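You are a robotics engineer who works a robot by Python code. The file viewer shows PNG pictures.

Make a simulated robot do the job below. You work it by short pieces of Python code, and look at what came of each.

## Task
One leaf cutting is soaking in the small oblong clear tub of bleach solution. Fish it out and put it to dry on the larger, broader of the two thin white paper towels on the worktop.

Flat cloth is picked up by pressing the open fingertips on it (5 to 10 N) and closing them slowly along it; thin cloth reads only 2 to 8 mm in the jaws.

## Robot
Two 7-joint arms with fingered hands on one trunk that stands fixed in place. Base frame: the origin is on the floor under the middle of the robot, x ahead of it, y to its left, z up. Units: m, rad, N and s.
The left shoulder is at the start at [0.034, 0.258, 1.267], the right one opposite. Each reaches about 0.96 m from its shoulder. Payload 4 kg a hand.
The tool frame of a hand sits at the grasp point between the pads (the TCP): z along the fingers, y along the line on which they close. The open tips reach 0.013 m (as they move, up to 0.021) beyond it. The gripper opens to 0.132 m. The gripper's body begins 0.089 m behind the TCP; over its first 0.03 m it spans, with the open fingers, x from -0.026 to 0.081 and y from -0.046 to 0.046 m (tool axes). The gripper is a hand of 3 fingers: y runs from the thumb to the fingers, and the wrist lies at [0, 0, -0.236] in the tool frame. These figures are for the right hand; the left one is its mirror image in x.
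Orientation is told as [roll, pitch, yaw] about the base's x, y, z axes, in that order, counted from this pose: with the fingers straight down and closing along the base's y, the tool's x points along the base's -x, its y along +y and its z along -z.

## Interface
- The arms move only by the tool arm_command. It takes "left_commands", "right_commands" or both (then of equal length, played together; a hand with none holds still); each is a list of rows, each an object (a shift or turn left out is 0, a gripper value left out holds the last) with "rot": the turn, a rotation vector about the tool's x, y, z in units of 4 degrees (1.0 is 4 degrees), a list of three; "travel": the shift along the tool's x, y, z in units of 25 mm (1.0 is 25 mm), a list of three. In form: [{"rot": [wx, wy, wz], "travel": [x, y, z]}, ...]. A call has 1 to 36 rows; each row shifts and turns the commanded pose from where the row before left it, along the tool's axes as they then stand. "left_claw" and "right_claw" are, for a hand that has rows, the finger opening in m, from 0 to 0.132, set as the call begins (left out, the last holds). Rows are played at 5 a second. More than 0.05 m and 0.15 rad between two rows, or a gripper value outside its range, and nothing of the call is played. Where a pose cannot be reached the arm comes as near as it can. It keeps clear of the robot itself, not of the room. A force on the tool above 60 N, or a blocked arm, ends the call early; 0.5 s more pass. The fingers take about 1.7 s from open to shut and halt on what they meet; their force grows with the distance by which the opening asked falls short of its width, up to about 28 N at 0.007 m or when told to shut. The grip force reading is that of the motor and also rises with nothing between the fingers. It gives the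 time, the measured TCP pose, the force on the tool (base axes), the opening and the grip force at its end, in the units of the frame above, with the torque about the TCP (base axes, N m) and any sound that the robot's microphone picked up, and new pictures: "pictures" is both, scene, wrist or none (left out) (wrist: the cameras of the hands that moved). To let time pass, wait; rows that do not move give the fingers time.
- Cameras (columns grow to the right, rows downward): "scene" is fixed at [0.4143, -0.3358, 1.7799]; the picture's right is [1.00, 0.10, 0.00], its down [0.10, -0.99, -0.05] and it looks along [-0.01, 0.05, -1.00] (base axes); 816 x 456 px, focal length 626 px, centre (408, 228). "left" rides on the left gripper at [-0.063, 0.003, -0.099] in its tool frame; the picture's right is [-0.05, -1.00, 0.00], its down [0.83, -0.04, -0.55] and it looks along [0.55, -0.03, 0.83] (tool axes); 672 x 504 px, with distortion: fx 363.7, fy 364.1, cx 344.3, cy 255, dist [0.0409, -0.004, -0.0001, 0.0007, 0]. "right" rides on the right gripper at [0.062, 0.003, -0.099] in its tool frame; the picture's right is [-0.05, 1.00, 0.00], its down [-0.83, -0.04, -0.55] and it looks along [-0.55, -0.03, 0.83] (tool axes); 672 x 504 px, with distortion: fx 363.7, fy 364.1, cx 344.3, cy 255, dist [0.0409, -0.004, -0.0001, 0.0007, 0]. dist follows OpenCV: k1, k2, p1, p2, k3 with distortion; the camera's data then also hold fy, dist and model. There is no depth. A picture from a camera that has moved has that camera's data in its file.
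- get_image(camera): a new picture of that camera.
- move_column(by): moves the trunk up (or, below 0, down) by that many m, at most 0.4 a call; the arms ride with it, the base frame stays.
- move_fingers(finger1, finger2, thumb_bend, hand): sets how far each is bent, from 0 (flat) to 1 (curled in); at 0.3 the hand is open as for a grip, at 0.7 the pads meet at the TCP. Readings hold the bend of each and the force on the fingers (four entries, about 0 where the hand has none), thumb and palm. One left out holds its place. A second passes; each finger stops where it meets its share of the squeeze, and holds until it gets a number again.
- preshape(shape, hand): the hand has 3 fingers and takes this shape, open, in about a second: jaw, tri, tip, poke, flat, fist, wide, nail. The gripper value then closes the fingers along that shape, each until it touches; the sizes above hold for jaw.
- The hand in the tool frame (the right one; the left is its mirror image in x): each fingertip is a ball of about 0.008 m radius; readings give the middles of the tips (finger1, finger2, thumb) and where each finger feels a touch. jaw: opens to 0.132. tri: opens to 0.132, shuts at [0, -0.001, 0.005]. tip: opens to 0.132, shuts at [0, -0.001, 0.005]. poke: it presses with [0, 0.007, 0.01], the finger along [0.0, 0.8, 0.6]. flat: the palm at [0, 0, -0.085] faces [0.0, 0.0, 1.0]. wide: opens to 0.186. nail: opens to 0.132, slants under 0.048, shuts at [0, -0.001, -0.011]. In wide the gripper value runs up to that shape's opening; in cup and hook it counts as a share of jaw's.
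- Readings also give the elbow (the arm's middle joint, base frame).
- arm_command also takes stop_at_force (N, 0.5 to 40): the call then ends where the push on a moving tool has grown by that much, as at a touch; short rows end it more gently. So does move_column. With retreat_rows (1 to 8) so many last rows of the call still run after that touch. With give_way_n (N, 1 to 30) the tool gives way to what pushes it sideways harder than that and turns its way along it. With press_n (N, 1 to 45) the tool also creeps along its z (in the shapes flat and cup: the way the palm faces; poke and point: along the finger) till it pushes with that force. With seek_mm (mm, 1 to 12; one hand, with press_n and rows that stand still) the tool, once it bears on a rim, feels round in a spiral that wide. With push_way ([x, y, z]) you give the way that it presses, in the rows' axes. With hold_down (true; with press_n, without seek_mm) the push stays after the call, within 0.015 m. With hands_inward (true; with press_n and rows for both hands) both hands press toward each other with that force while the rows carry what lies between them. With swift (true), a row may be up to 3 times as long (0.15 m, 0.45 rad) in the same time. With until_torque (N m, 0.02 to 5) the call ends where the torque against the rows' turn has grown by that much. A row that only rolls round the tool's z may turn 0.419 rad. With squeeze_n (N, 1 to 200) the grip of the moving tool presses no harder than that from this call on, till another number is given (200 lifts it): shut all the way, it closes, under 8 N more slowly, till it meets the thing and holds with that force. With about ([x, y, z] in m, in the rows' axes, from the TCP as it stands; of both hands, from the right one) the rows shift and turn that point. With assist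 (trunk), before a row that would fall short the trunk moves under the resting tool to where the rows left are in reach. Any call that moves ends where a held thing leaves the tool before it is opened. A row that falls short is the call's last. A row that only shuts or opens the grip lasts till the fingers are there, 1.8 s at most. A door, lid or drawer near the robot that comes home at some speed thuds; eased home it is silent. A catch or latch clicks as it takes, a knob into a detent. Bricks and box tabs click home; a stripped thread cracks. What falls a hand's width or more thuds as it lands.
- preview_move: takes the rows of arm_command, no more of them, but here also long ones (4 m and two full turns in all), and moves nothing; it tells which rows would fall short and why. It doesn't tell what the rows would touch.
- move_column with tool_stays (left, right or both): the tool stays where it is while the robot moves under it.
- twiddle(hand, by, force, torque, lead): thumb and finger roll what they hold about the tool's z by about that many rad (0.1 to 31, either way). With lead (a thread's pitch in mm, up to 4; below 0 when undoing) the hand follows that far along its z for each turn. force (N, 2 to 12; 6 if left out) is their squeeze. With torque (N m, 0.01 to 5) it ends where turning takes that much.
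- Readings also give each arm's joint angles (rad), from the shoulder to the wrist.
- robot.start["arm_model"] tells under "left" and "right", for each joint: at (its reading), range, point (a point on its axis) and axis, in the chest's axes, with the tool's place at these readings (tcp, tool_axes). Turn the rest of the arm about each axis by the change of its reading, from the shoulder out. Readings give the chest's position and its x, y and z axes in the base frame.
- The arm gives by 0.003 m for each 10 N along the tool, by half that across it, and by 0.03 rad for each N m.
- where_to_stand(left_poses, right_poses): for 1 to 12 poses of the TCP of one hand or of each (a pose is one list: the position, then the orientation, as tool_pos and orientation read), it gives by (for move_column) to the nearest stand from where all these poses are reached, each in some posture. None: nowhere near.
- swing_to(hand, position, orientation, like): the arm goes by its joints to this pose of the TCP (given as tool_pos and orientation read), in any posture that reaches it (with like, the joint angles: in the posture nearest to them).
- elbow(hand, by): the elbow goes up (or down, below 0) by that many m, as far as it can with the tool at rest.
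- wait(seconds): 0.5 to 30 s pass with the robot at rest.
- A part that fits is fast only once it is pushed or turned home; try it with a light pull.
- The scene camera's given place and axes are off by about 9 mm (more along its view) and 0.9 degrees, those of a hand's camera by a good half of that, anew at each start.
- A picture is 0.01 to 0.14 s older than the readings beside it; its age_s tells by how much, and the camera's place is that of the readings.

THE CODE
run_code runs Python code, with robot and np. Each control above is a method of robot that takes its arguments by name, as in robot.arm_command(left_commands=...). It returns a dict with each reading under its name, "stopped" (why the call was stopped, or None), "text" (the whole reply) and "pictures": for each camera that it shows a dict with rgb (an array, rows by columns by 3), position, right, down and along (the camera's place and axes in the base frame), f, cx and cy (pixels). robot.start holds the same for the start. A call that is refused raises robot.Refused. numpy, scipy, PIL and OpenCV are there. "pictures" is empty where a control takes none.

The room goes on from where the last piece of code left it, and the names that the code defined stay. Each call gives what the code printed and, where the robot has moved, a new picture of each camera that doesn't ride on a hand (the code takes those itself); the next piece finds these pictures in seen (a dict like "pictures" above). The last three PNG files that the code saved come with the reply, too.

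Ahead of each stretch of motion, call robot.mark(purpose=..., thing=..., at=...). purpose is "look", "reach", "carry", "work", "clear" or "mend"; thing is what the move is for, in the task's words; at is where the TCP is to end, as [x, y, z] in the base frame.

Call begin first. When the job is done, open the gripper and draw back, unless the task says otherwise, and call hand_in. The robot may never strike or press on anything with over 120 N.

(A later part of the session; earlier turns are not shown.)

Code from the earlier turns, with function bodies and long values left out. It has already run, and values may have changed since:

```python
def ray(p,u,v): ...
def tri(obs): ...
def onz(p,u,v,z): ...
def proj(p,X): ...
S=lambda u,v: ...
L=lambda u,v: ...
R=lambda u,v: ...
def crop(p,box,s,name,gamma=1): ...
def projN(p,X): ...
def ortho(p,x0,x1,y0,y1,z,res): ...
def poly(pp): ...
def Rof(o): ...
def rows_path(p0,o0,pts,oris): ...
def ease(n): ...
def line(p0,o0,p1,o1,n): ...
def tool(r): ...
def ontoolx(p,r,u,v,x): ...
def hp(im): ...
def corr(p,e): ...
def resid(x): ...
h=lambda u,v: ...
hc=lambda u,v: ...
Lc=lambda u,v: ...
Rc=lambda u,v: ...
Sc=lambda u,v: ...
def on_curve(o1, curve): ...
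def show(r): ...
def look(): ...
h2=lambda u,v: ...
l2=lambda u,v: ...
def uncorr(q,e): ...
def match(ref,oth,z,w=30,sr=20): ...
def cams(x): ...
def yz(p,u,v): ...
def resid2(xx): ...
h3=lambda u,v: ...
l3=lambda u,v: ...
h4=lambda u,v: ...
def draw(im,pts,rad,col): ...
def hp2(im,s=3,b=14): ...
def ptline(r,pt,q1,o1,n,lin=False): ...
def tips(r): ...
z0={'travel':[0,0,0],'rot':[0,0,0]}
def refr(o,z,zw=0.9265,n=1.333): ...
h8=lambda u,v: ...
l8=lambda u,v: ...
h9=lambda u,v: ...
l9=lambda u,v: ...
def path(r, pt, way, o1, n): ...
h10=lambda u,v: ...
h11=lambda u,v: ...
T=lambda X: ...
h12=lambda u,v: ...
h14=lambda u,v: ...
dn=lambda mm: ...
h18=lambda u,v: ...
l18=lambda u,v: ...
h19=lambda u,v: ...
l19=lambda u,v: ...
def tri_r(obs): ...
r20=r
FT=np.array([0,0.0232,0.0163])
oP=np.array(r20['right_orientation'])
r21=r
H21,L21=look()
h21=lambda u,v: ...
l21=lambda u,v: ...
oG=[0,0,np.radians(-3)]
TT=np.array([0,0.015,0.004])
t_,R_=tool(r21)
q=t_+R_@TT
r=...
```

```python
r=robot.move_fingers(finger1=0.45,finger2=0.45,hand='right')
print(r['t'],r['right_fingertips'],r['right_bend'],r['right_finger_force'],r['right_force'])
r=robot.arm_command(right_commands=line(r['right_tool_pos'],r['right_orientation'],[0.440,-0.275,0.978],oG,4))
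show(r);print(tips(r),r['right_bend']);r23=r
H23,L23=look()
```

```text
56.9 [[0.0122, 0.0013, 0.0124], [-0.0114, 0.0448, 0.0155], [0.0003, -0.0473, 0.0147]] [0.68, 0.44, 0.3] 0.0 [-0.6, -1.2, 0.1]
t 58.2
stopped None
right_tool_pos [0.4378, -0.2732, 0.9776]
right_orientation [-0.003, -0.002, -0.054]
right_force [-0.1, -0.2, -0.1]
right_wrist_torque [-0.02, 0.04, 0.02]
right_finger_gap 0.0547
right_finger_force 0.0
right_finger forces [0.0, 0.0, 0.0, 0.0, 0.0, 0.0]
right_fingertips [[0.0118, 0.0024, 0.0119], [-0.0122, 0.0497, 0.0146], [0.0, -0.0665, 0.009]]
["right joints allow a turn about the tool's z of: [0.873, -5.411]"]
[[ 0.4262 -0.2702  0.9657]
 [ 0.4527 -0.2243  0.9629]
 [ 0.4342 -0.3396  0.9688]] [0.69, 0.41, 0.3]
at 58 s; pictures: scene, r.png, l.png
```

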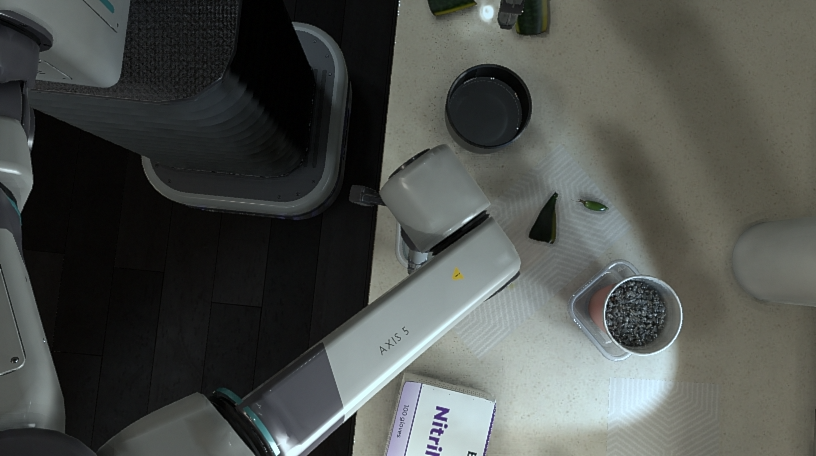

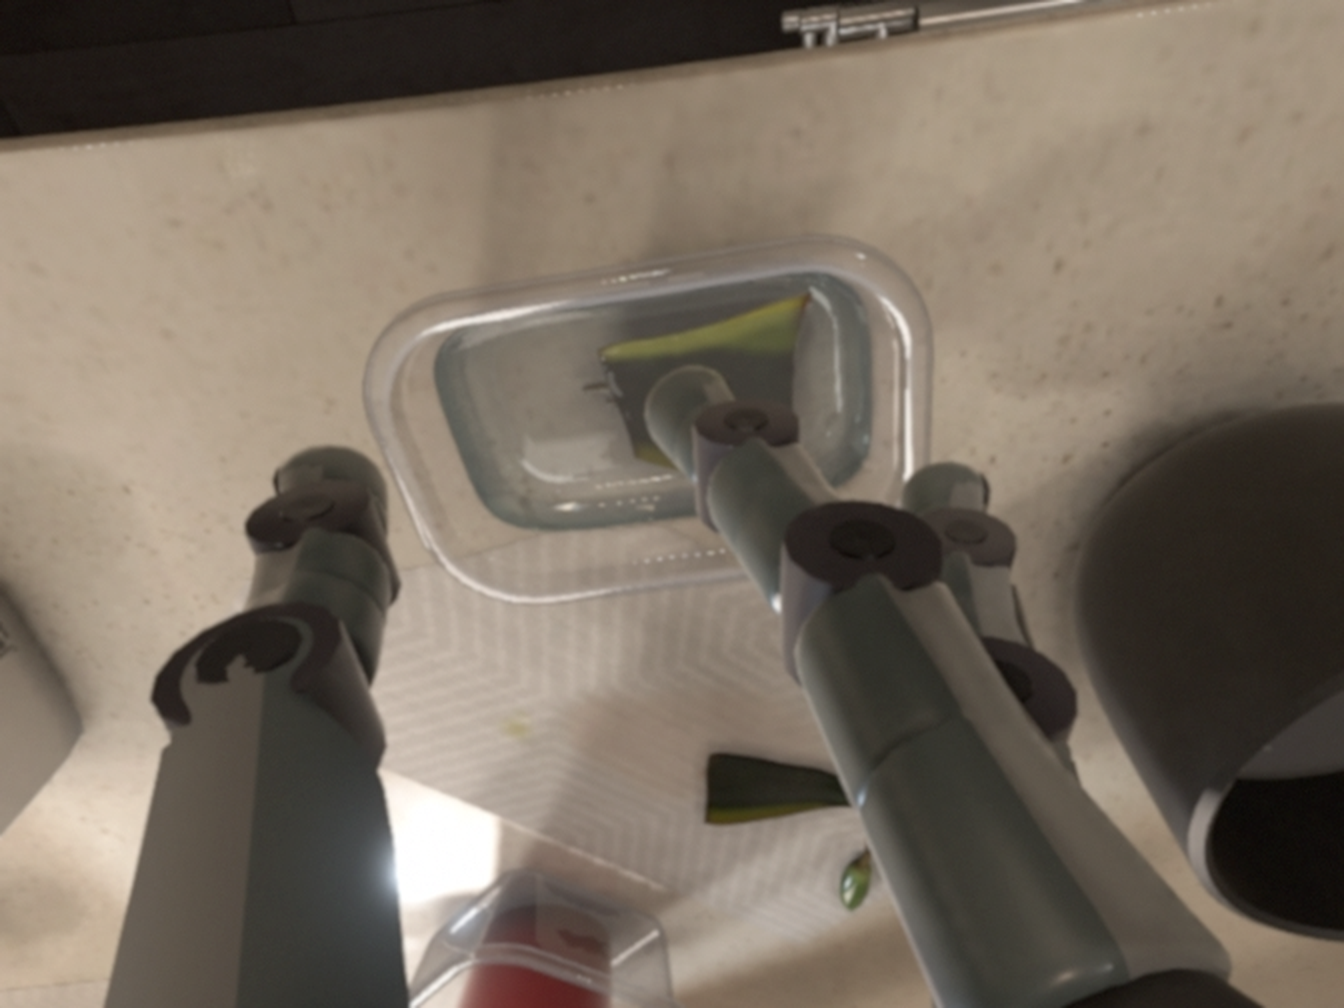

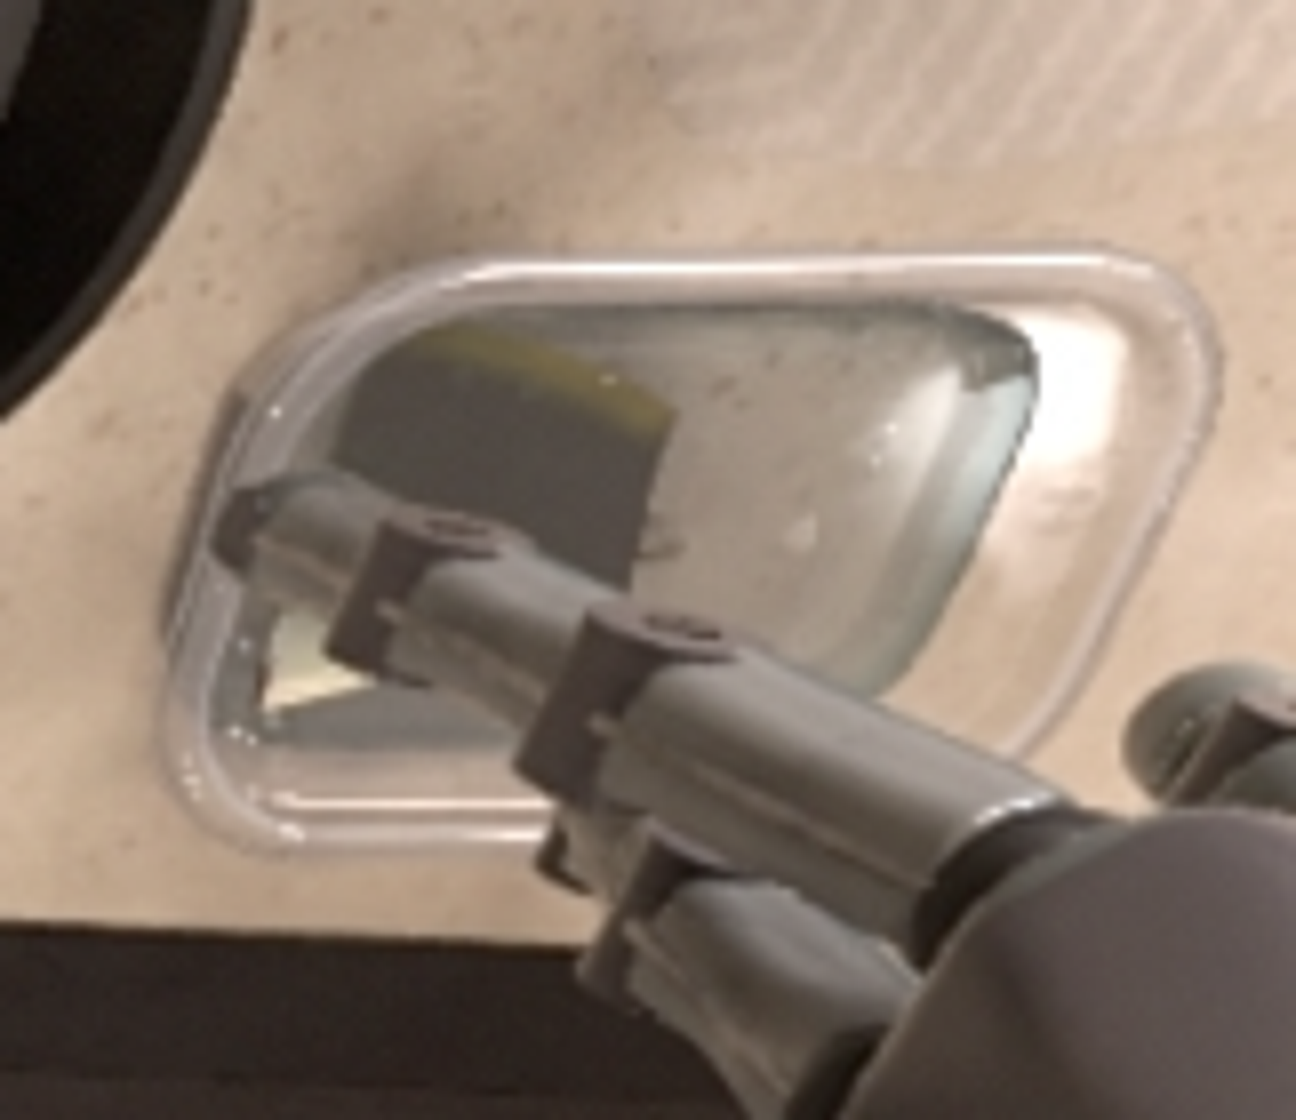

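```python
oG=[0,0,np.radians(-4)]
FA=np.array([0,0.055,0.005])
robot.mark(purpose='reach',thing='leaf cutting in the tub',at=(np.array([0.4415,-0.242,0.92])-Rof(oG)@FA).round(4).tolist())
r=robot.preshape(shape='jaw',hand='right')
r=robot.arm_command(right_commands=ptline(r,FA,[0.4415,-0.242,0.968],oG,5),right_claw=0.094,squeeze_n=200)
print(r['stopped'],r['right_fingertips'],r['right_bend'])
r=robot.move_fingers(thumb_bend=0.7,hand='right')
print(r['right_fingertips'],r['right_bend'])
r=robot.wait(seconds=0.5)
show(r);print(tips(r),r['right_bend']);r24=r
H24,L24=look()
```

```text
None [[0.0121, 0.0544, 0.006], [-0.0118, 0.0537, 0.006], [-0.0003, -0.0555, 0.0047]] [0.42, 0.42, 0.43]
[[0.0128, 0.0559, 0.0061], [-0.012, 0.0548, 0.0065], [0.0001, -0.0082, 0.0038]] [0.42, 0.41, 0.7]
t 62.1
stopped None
right_tool_pos [0.44, -0.2978, 0.9717]
right_orientation [0.006, -0.001, -0.065]
right_force [0.0, -0.2, 0.6]
right_wrist_torque [0.01, -0.01, 0.01]
right_finger_gap 0.0498
right_finger_force 0.0
right_finger forces [0.1, 0.0, 0.0, 0.0, 0.1, 0.0]
right_fingertips [[0.0128, 0.0559, 0.0061], [-0.012, 0.0548, 0.0065], [0.0001, -0.0082, 0.0038]]
[]
[[ 0.4309 -0.2412  0.9659]
 [ 0.4555 -0.2439  0.9655]
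 [ 0.4394 -0.306   0.9679]] [0.42, 0.41, 0.7]
at 62 s; pictures: scene, r.png, l.png
```

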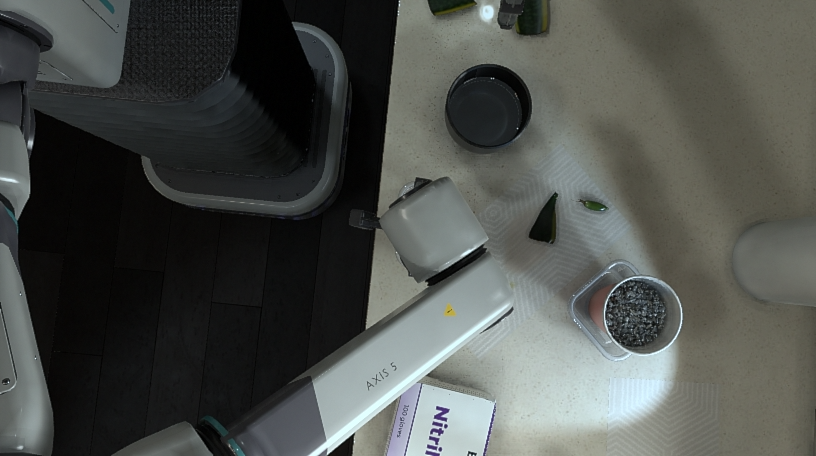

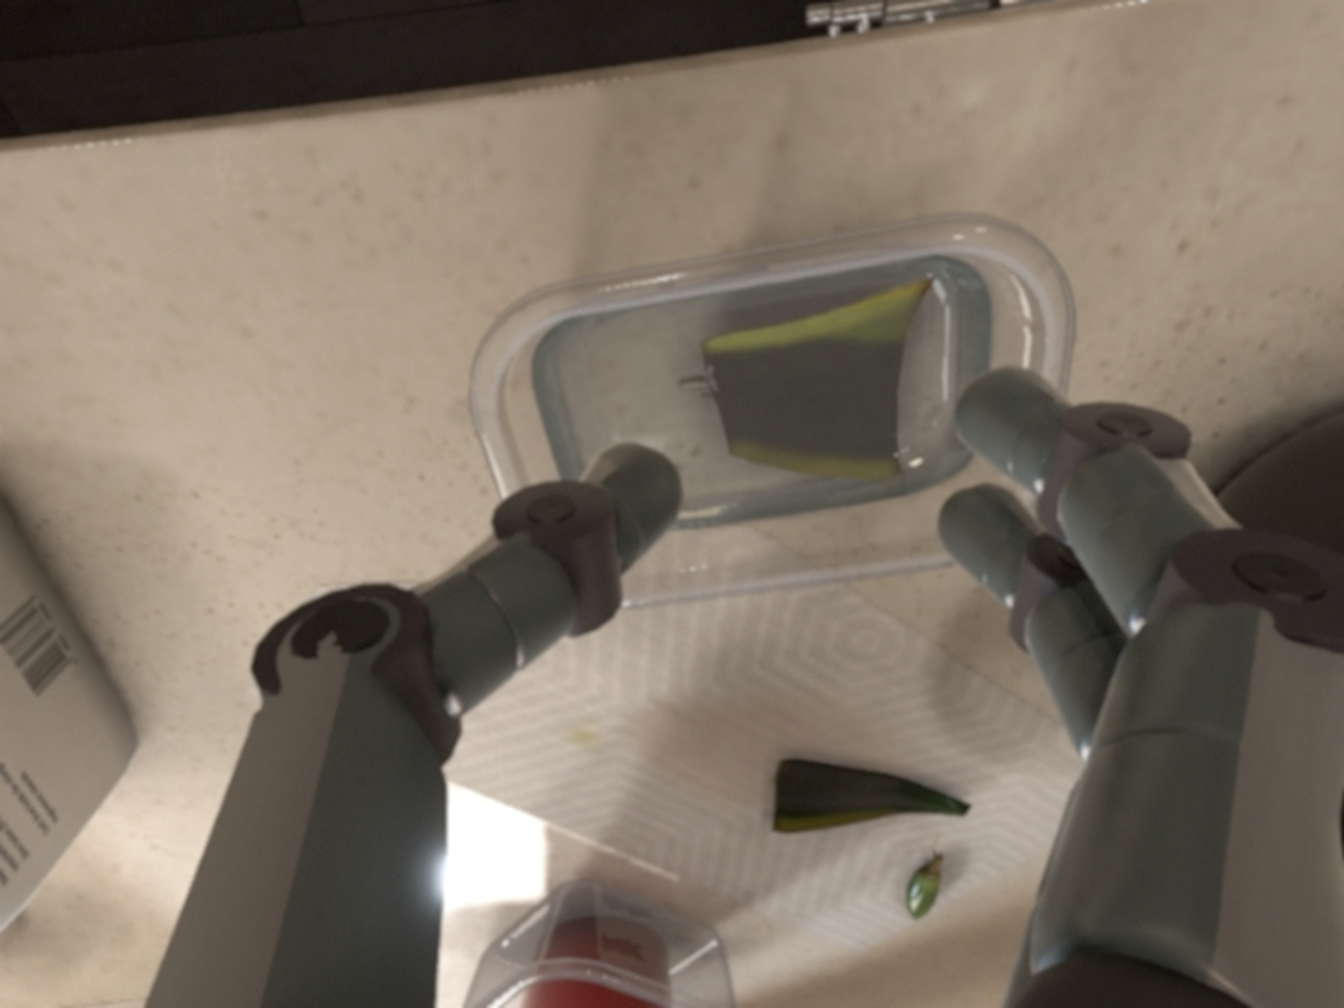

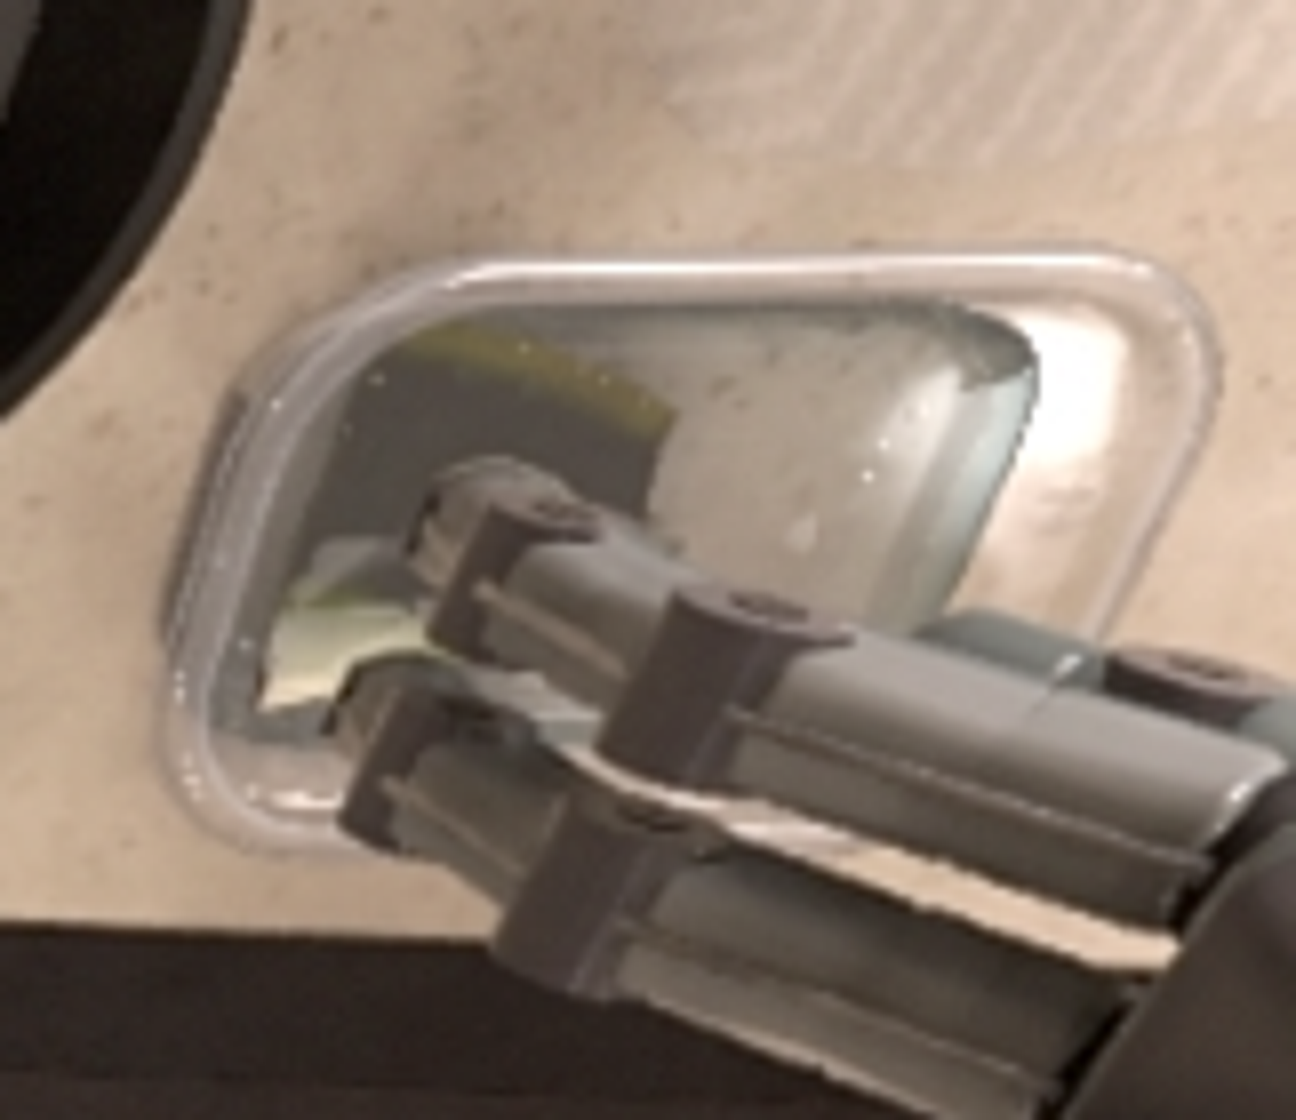

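```python
h24=lambda u,v:(H24,u/2-.5,v/2-.5);l24=lambda u,v:(L24,510+u/8-.5,80+v/8-.5)
for n,(u,v),xx in [('th dip',(551,509),0.0095),('th pip',(341,628),0.0095),('f dip',(1124,426),0.02),('f pip',(1280,576),0.02),('th tip',(634,488),0),('f1 tip',(1005,412),0.012),('f2 tip',(985,528),-0.012)]:
    print(n,ontoolx(H24,r24,u/2-.5,v/2-.5,xx))
print('TL',tri_r([h24(933,279),l24(258,713)]),'BR',tri_r([h24(729,453),l24(677,412)]))
print('narrow',[refr(h24(*q),z)[:2] for q,z in [((702,344),0.921),((709,372),0.919),((719,410),0.917),((729,453),0.917)]])
print('wide',[refr(h24(*q),z)[:2] for q,z in [((915,312),0.923),((904,350),0.919),((898,400),0.916),((897,440),0.916),((899,473),0.9186)]])
print('rim inner',[onz(*h24(*q),0.946)[:2] for q in [(497,400),(507,450),(1046,330),(1043,370),(760,272)]])
print('water',[onz(*h24(*q),0.9265)[:2] for q in [(545,430),(990,350),(975,285)]])
```

```text
th dip [ 0.0095 -0.0202 -0.0123]
th pip [ 0.0095 -0.0423 -0.0372]
f dip [ 0.02    0.0611 -0.0144]
f pip [ 0.02    0.0599 -0.0472]
th tip [ 0.     -0.0097  0.0083]
f1 tip [0.012  0.0546 0.0075]
f2 tip [-0.012   0.0553  0.0076]
TL (array([ 0.42  , -0.2456,  0.9282]), np.float64(0.0009)) BR (array([ 0.4597, -0.29  ,  0.9154]), np.float64(0.0009))
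narrow [array([ 0.429 , -0.2928]), array([ 0.4363, -0.2919]), array([ 0.4467, -0.2906]), array([ 0.4585, -0.2893])]
wide [array([ 0.4271, -0.2471]), array([ 0.4365, -0.2482]), array([ 0.4497, -0.2485]), array([ 0.4603, -0.2483]), array([ 0.4686, -0.248 ])]
rim inner [array([ 0.4267, -0.3332]), array([ 0.4377, -0.3342]), array([ 0.4256, -0.2293]), array([ 0.4335, -0.2287]), array([ 0.4084, -0.2808])]
water [array([ 0.4436, -0.3308]), array([ 0.4367, -0.2314]), array([ 0.4221, -0.236 ])]
at 62 s; pictures: none, as the robot has not moved
```

```python
F1=np.array([0.012,0.0555,0.0062])
oG=np.array([np.radians(1.5),np.radians(5),np.radians(-1.5)])
robot.mark(purpose='reach',thing='leaf cutting in the tub',at=(np.array([0.4278,-0.244,0.922])-Rof(oG)@F1).round(4).tolist())
r=robot.arm_command(right_commands=ptline(r24,F1,[0.4278,-0.2418,0.9335],oG,6),squeeze_n=5)
print(r['stopped'],tips(r),r['right_force'],r.get('right_touch'))
def via(r,pt,pts,o):
    t_,R_=tool(r);return rows_path(t_,r['right_orientation'],[np.array(q)-Rof(o)@pt for q in pts],[o]*len(pts))
if r['stopped'] is None and r['right_force'][2]<2:
    X=0.4278
    r=robot.arm_command(right_commands=via(r,F1,[[X,-0.2422,0.9318],[X,-0.2428,0.9305],[X,-0.2442,0.9297],[X,-0.2456,0.9292],[X,-0.2468,0.929],[X,-0.2468,0.929],[X,-0.2455,0.928],[X,-0.2445,0.9268],[X,-0.2442,0.9255]],oG),stop_at_force=2.5)
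show(r);print(tips(r),r.get('right_touch'));r25=r
H25,L25=look()
```

```text
None [[ 0.4282 -0.24    0.9326]
 [ 0.4528 -0.2419  0.93  ]
 [ 0.4388 -0.3045  0.9325]] [0.6, 0.9, -0.4] None
t 65.8
stopped stopped in row 9 (right hand): the force on the tool changed by as much as was asked; the commanded pose now lies on the row's line, as far along as the tool got
right_tool_pos [0.4368, -0.3025, 0.9329]
right_orientation [0.031, 0.09, -0.023]
right_force [-0.2, -0.7, 0.6]
right_wrist_torque [-0.01, 0.01, 0.01]
right_finger_gap 0.049
right_finger_force 0.0
right_finger forces [0.2, 0.0, 0.0, 0.0, 0.0, 0.0]
right_fingertips [[0.0128, 0.0559, 0.0061], [-0.012, 0.0548, 0.0065], [0.0008, -0.0079, 0.0041]]
["right joints allow a turn about the tool's z of: [1.047, -5.236]", "stopped in row 9 (right hand): the force on the tool changed by as much as was asked; the commanded pose now lies on the row's line, as far along as the tool got"]
[[ 0.425  -0.2462  0.9297]
 [ 0.4496 -0.2478  0.927 ]
 [ 0.4354 -0.3102  0.9286]] None
at 66 s; pictures: scene, r.png, l.png
```

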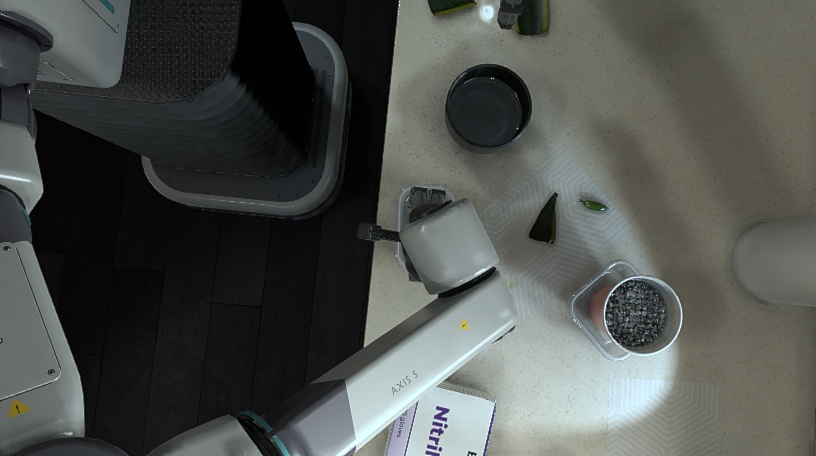

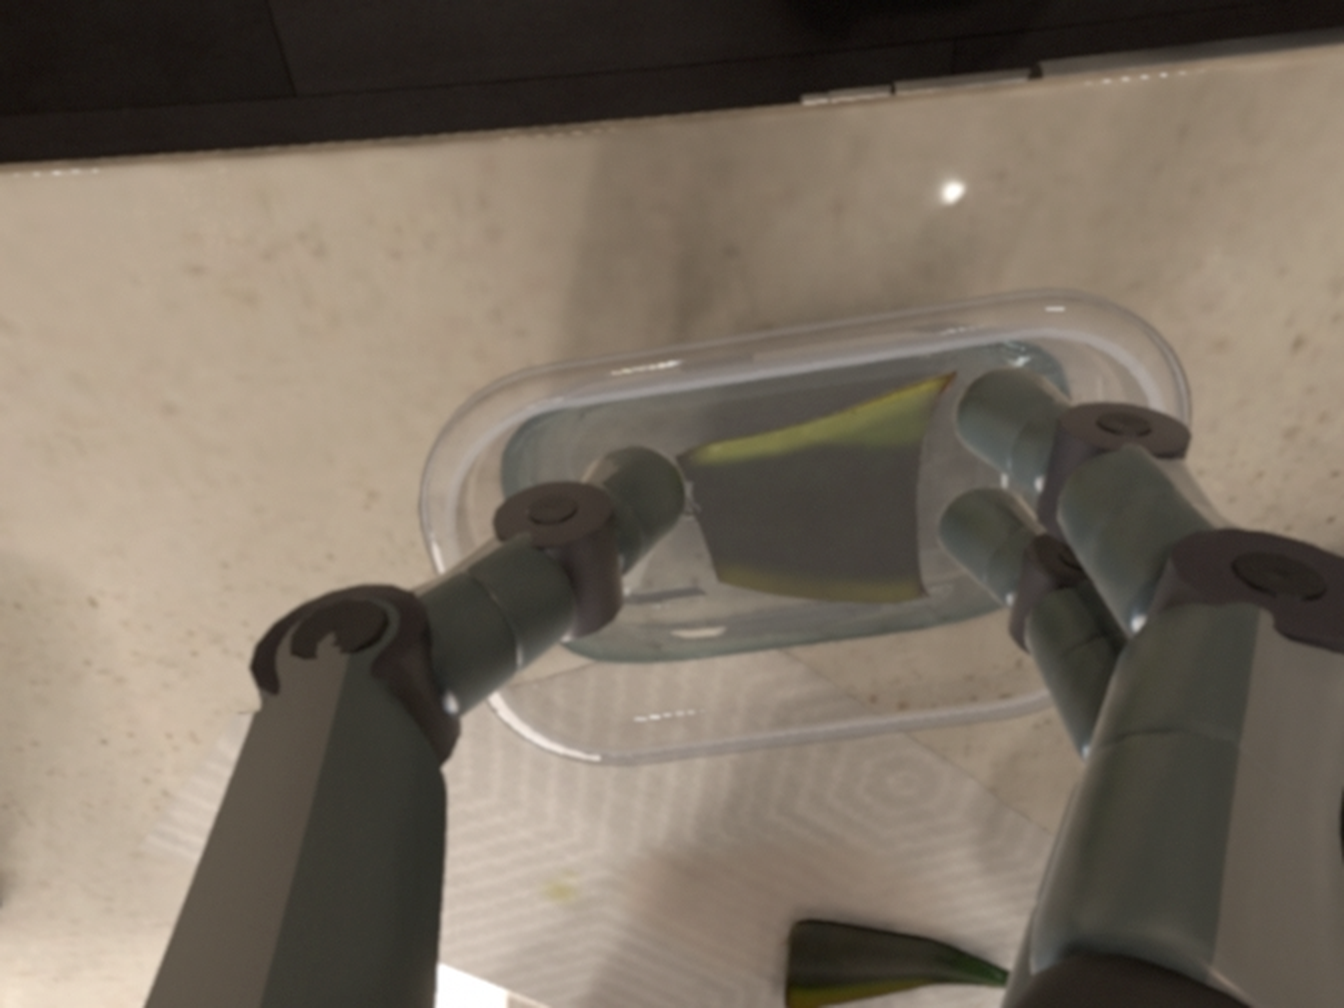

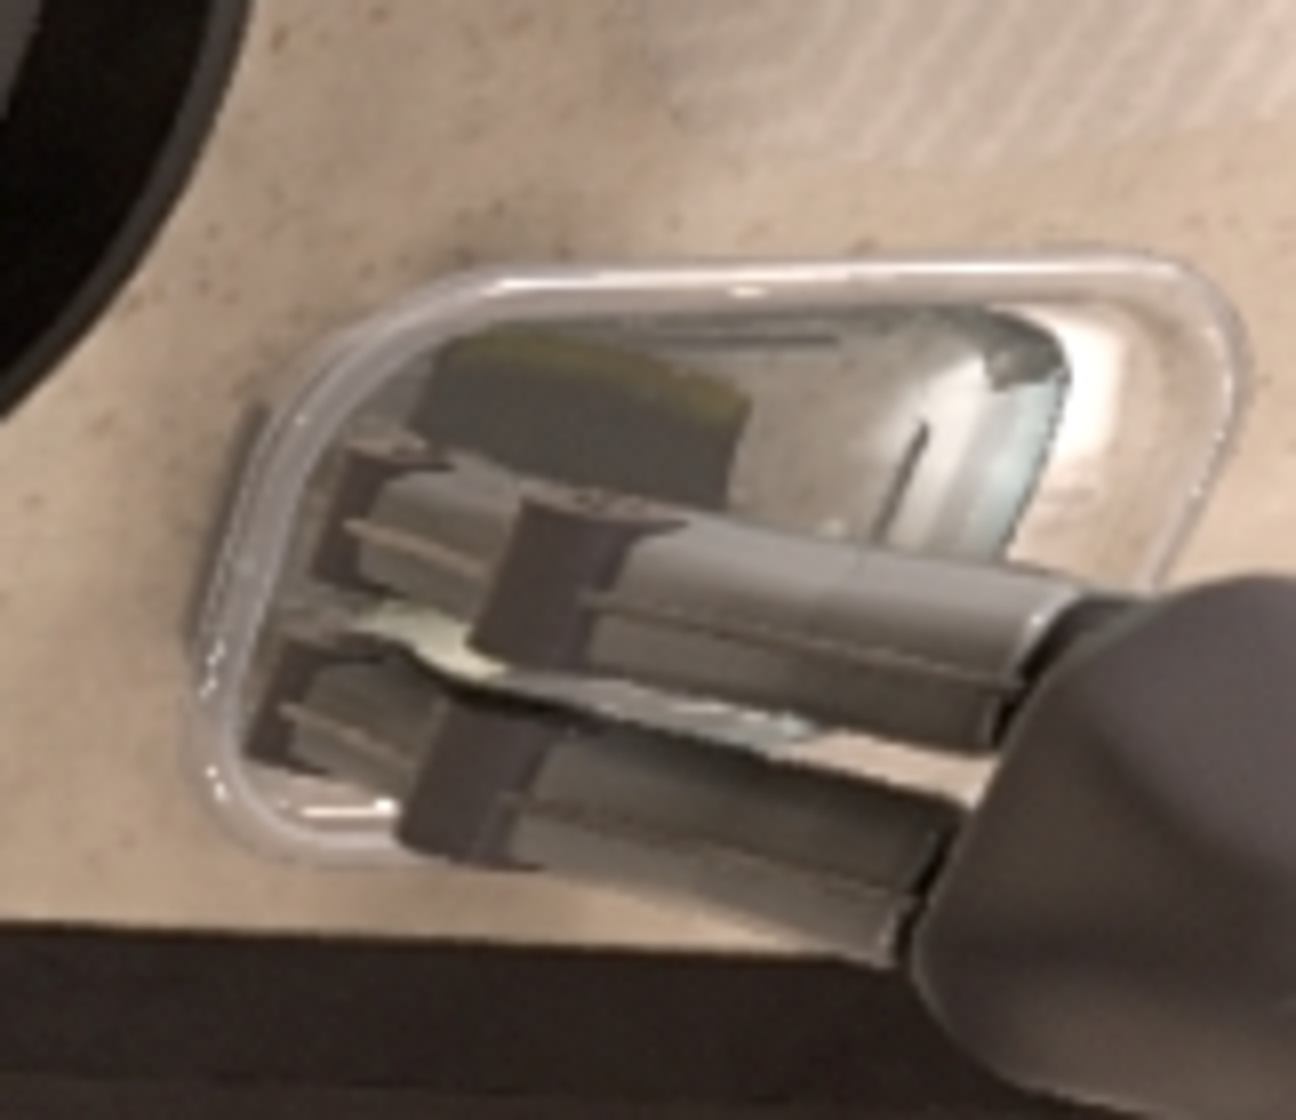

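```python
h25=lambda u,v:(H25,u/2-.5,v/2-.5);l25=lambda u,v:(L25,510+u/8-.5,80+v/8-.5)
print('BR',tri_r([h25(718,581),l25(752,402)]))
print('narrow',[refr(h25(*q),z)[:2] for q,z in [((675,456),0.921),((690,490),0.919),((703,530),0.917),((718,581),0.917)]])
print('wide',[refr(h25(*q),z)[:2] for q,z in [((957,372),0.928),((935,410),0.923),((921,460),0.919),((917,510),0.916),((918,555),0.916),((925,597),0.9186)]])
print('rim inner',[onz(*h25(*q),0.946)[:2] for q in [(458,490),(462,540),(470,575),(1150,400),(1120,355),(1070,335),(780,372),(800,742)]])
print('water',[onz(*h25(*q),0.9265)[:2] for q in [(502,470),(1068,385),(760,650)]])
print(tips(r25))
```

```text
BR (array([ 0.4618, -0.2981,  0.9176]), np.float64(0.0007))
narrow [array([ 0.432 , -0.3039]), array([ 0.4398, -0.3017]), array([ 0.4494, -0.2998]), array([ 0.4616, -0.2976])]
wide [array([ 0.4188, -0.2561]), array([ 0.4268, -0.2577]), array([ 0.4375, -0.2585]), array([ 0.4492, -0.2578]), array([ 0.4596, -0.2569]), array([ 0.4687, -0.2555])]
rim inner [array([ 0.4242, -0.3358]), array([ 0.4327, -0.3371]), array([ 0.4391, -0.3373]), array([ 0.4192, -0.2354]), array([ 0.4122, -0.241 ]), array([ 0.4088, -0.2483]), array([ 0.4103, -0.2876]), array([ 0.4809, -0.2853])]
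water [array([ 0.4302, -0.3343]), array([ 0.4234, -0.2367]), array([ 0.4749, -0.2902])]
[[ 0.425  -0.2462  0.9297]
 [ 0.4496 -0.2478  0.927 ]
 [ 0.4354 -0.3102  0.9286]]
at 66 s; pictures: none, as the robot has not moved
```

```python
r=robot.move_fingers(finger1=0.433,finger2=0.433,hand='right')
print(r['right_fingertips'],r['right_bend'],r['right_finger forces'])
TH=np.array([0.0003,-0.008,0.004])
pts_=[[0.4365,-0.3102,0.928],[0.4376,-0.3102,0.927],[0.438,-0.3102,0.926]]+[[0.438,-0.3102,z] for z in np.arange(0.925,0.9175,-0.001)]
r=robot.arm_command(right_commands=via(r,TH,pts_,oG),stop_at_force=3.0)
show(r);print(tips(r),r.get('right_touch'));r26=r
H26,L26=look()
```

```text
[[0.0127, 0.0544, 0.006], [-0.0121, 0.0542, 0.0067], [0.0002, -0.0093, 0.0043]] [0.42, 0.42, 0.7] [0.1, 0.1, 0.0, 0.1, 0.0, 0.1]
t 68.7
stopped stopped in row 6 (right hand): the force on the tool changed by as much as was asked; the commanded pose now lies on the row's line, as far along as the tool got
right_tool_pos [0.4395, -0.3011, 0.931]
right_orientation [0.022, 0.089, -0.024]
right_force [-0.6, -0.3, 1.4]
right_wrist_torque [-0.06, 0.02, 0.02]
right_finger_gap 0.0471
right_finger_force 3.0
right_finger forces [2.8, 0.0, 0.0, 0.0, 3.2, 0.0]
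right_fingertips [[0.0119, 0.0522, 0.0056], [-0.0118, 0.0512, 0.0049], [0.0002, -0.0093, 0.0043]]
["right joints allow a turn about the tool's z of: [1.047, -5.236]", "stopped in row 6 (right hand): the force on the tool changed by as much as was asked; the commanded pose now lies on the row's line, as far along as the tool got"]
[[ 0.4285 -0.2485  0.9276]
 [ 0.4521 -0.2501  0.9262]
 [ 0.4387 -0.3103  0.9265]] [[0.0118, 0.0685, -0.0133], None, [-0.001, -0.0345, -0.0171]]
at 69 s; pictures: scene, r.png, l.png
```

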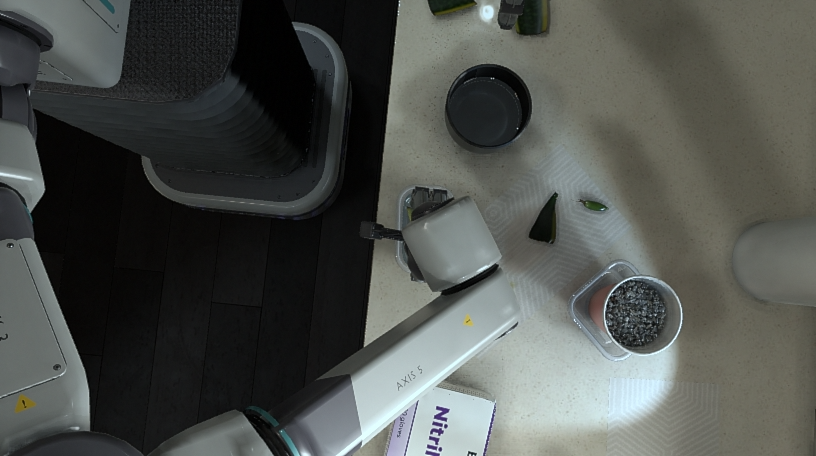

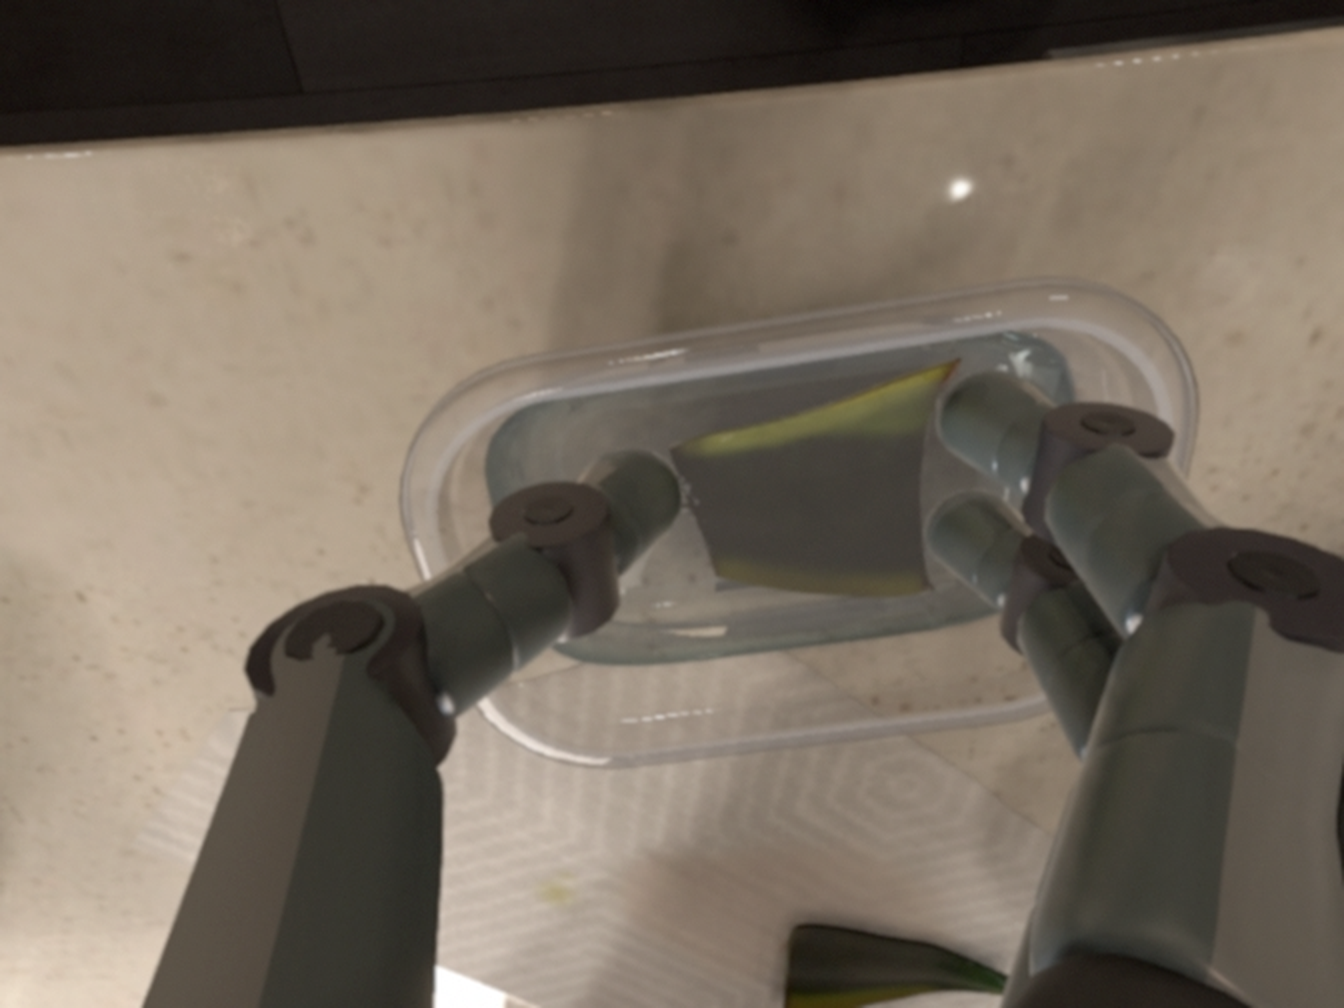

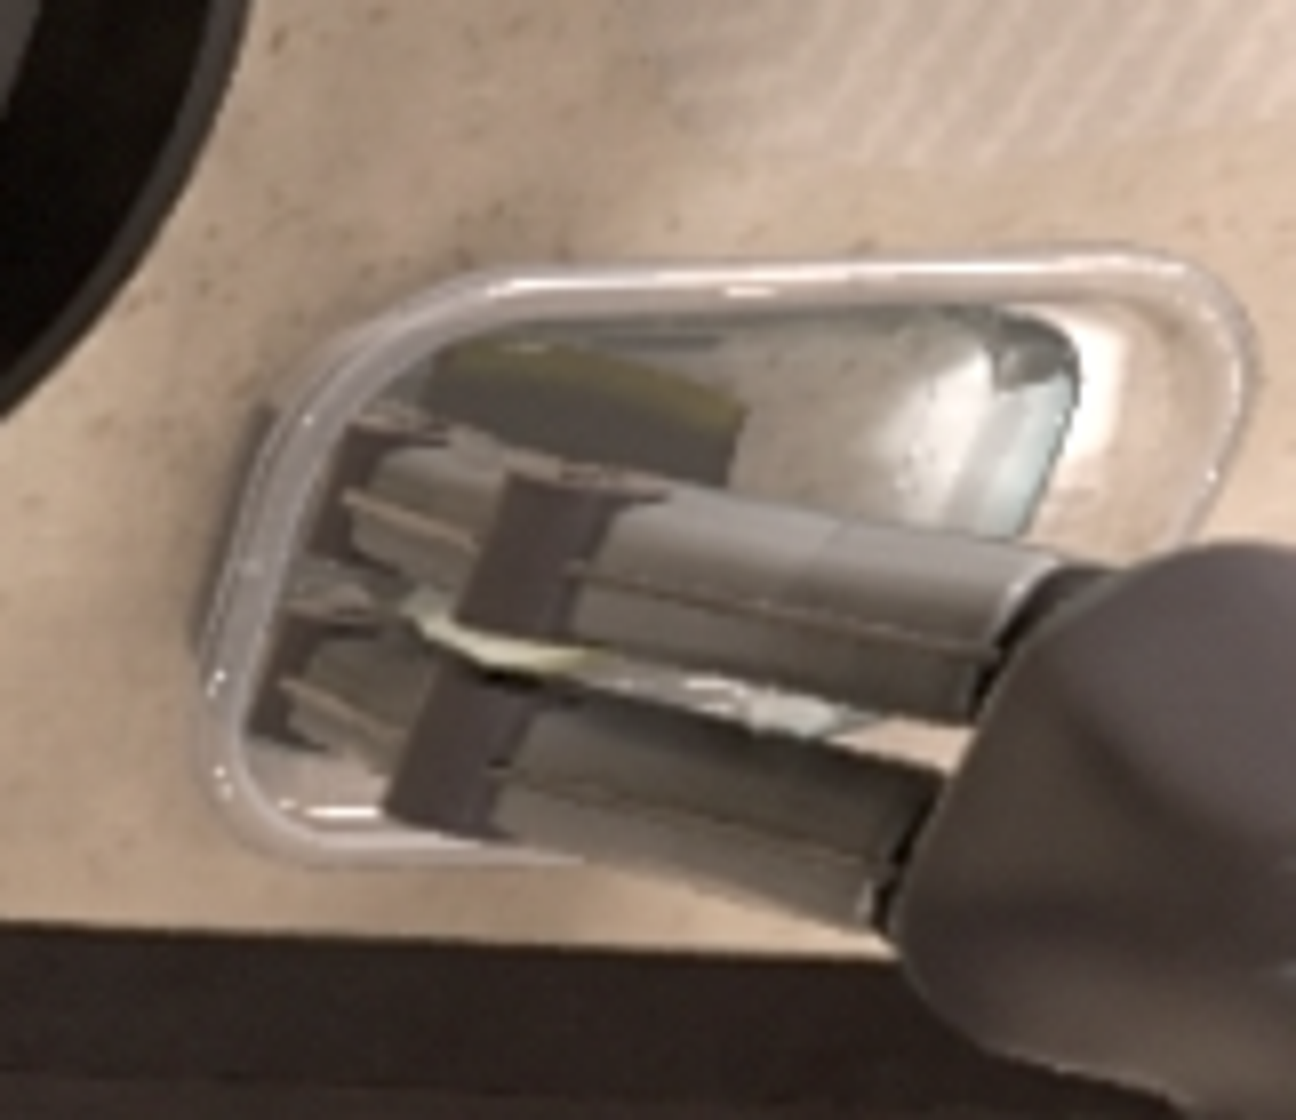

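```python
r=robot.arm_command(right_commands=[z0],squeeze_n=12)
r=robot.move_fingers(finger1=0.452,finger2=0.448,hand='right')
print(r['right_fingertips'],r['right_bend'],r['right_finger forces'],r.get('right_touch'),r['right_force'])
TH=np.array([0.0002,-0.0093,0.0043])
q=tips(r)[2];print(q)
oG=np.array([np.radians(0.7),np.radians(13),np.radians(-1.5)])
r=robot.arm_command(right_commands=ptline(r,TH,[q[0]-0.001,q[1],0.9215],oG,7,True),stop_at_force=6.0)
show(r);print(tips(r),r.get('right_touch'));r27=r
H27,L27=look()
```

```text
[[0.0122, 0.0473, 0.0053], [-0.0119, 0.0498, 0.0048], [-0.0005, -0.0098, 0.0054]] [0.46, 0.44, 0.7] [0.0, 0.2, 0.0, 0.0, 0.0, 0.0] None [-0.4, -0.2, 0.0]
[ 0.4384 -0.3112  0.9234]
t 72.6
stopped None
right_tool_pos [0.4392, -0.3024, 0.9298]
right_orientation [0.019, 0.223, -0.026]
right_force [-0.5, -0.5, 3.9]
right_wrist_torque [-0.03, -0.06, -0.02]
right_finger_gap 0.0435
right_finger_force 3.2
right_finger forces [0.3, 2.2, 0.1, 0.1, 3.1, 0.1]
right_fingertips [[0.0111, 0.0489, 0.0052], [-0.0119, 0.0498, 0.0048], [-0.0008, -0.0094, 0.0042]]
["right joints allow a turn about the tool's z of: [1.047, -5.061]"]
[[ 0.4287 -0.2531  0.9281]
 [ 0.4512 -0.2528  0.9234]
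 [ 0.4388 -0.3117  0.9254]] [None, [-0.0131, 0.0678, -0.0131], [-0.0026, -0.0359, -0.0184]]
at 73 s; pictures: scene, r.png, l.png
```

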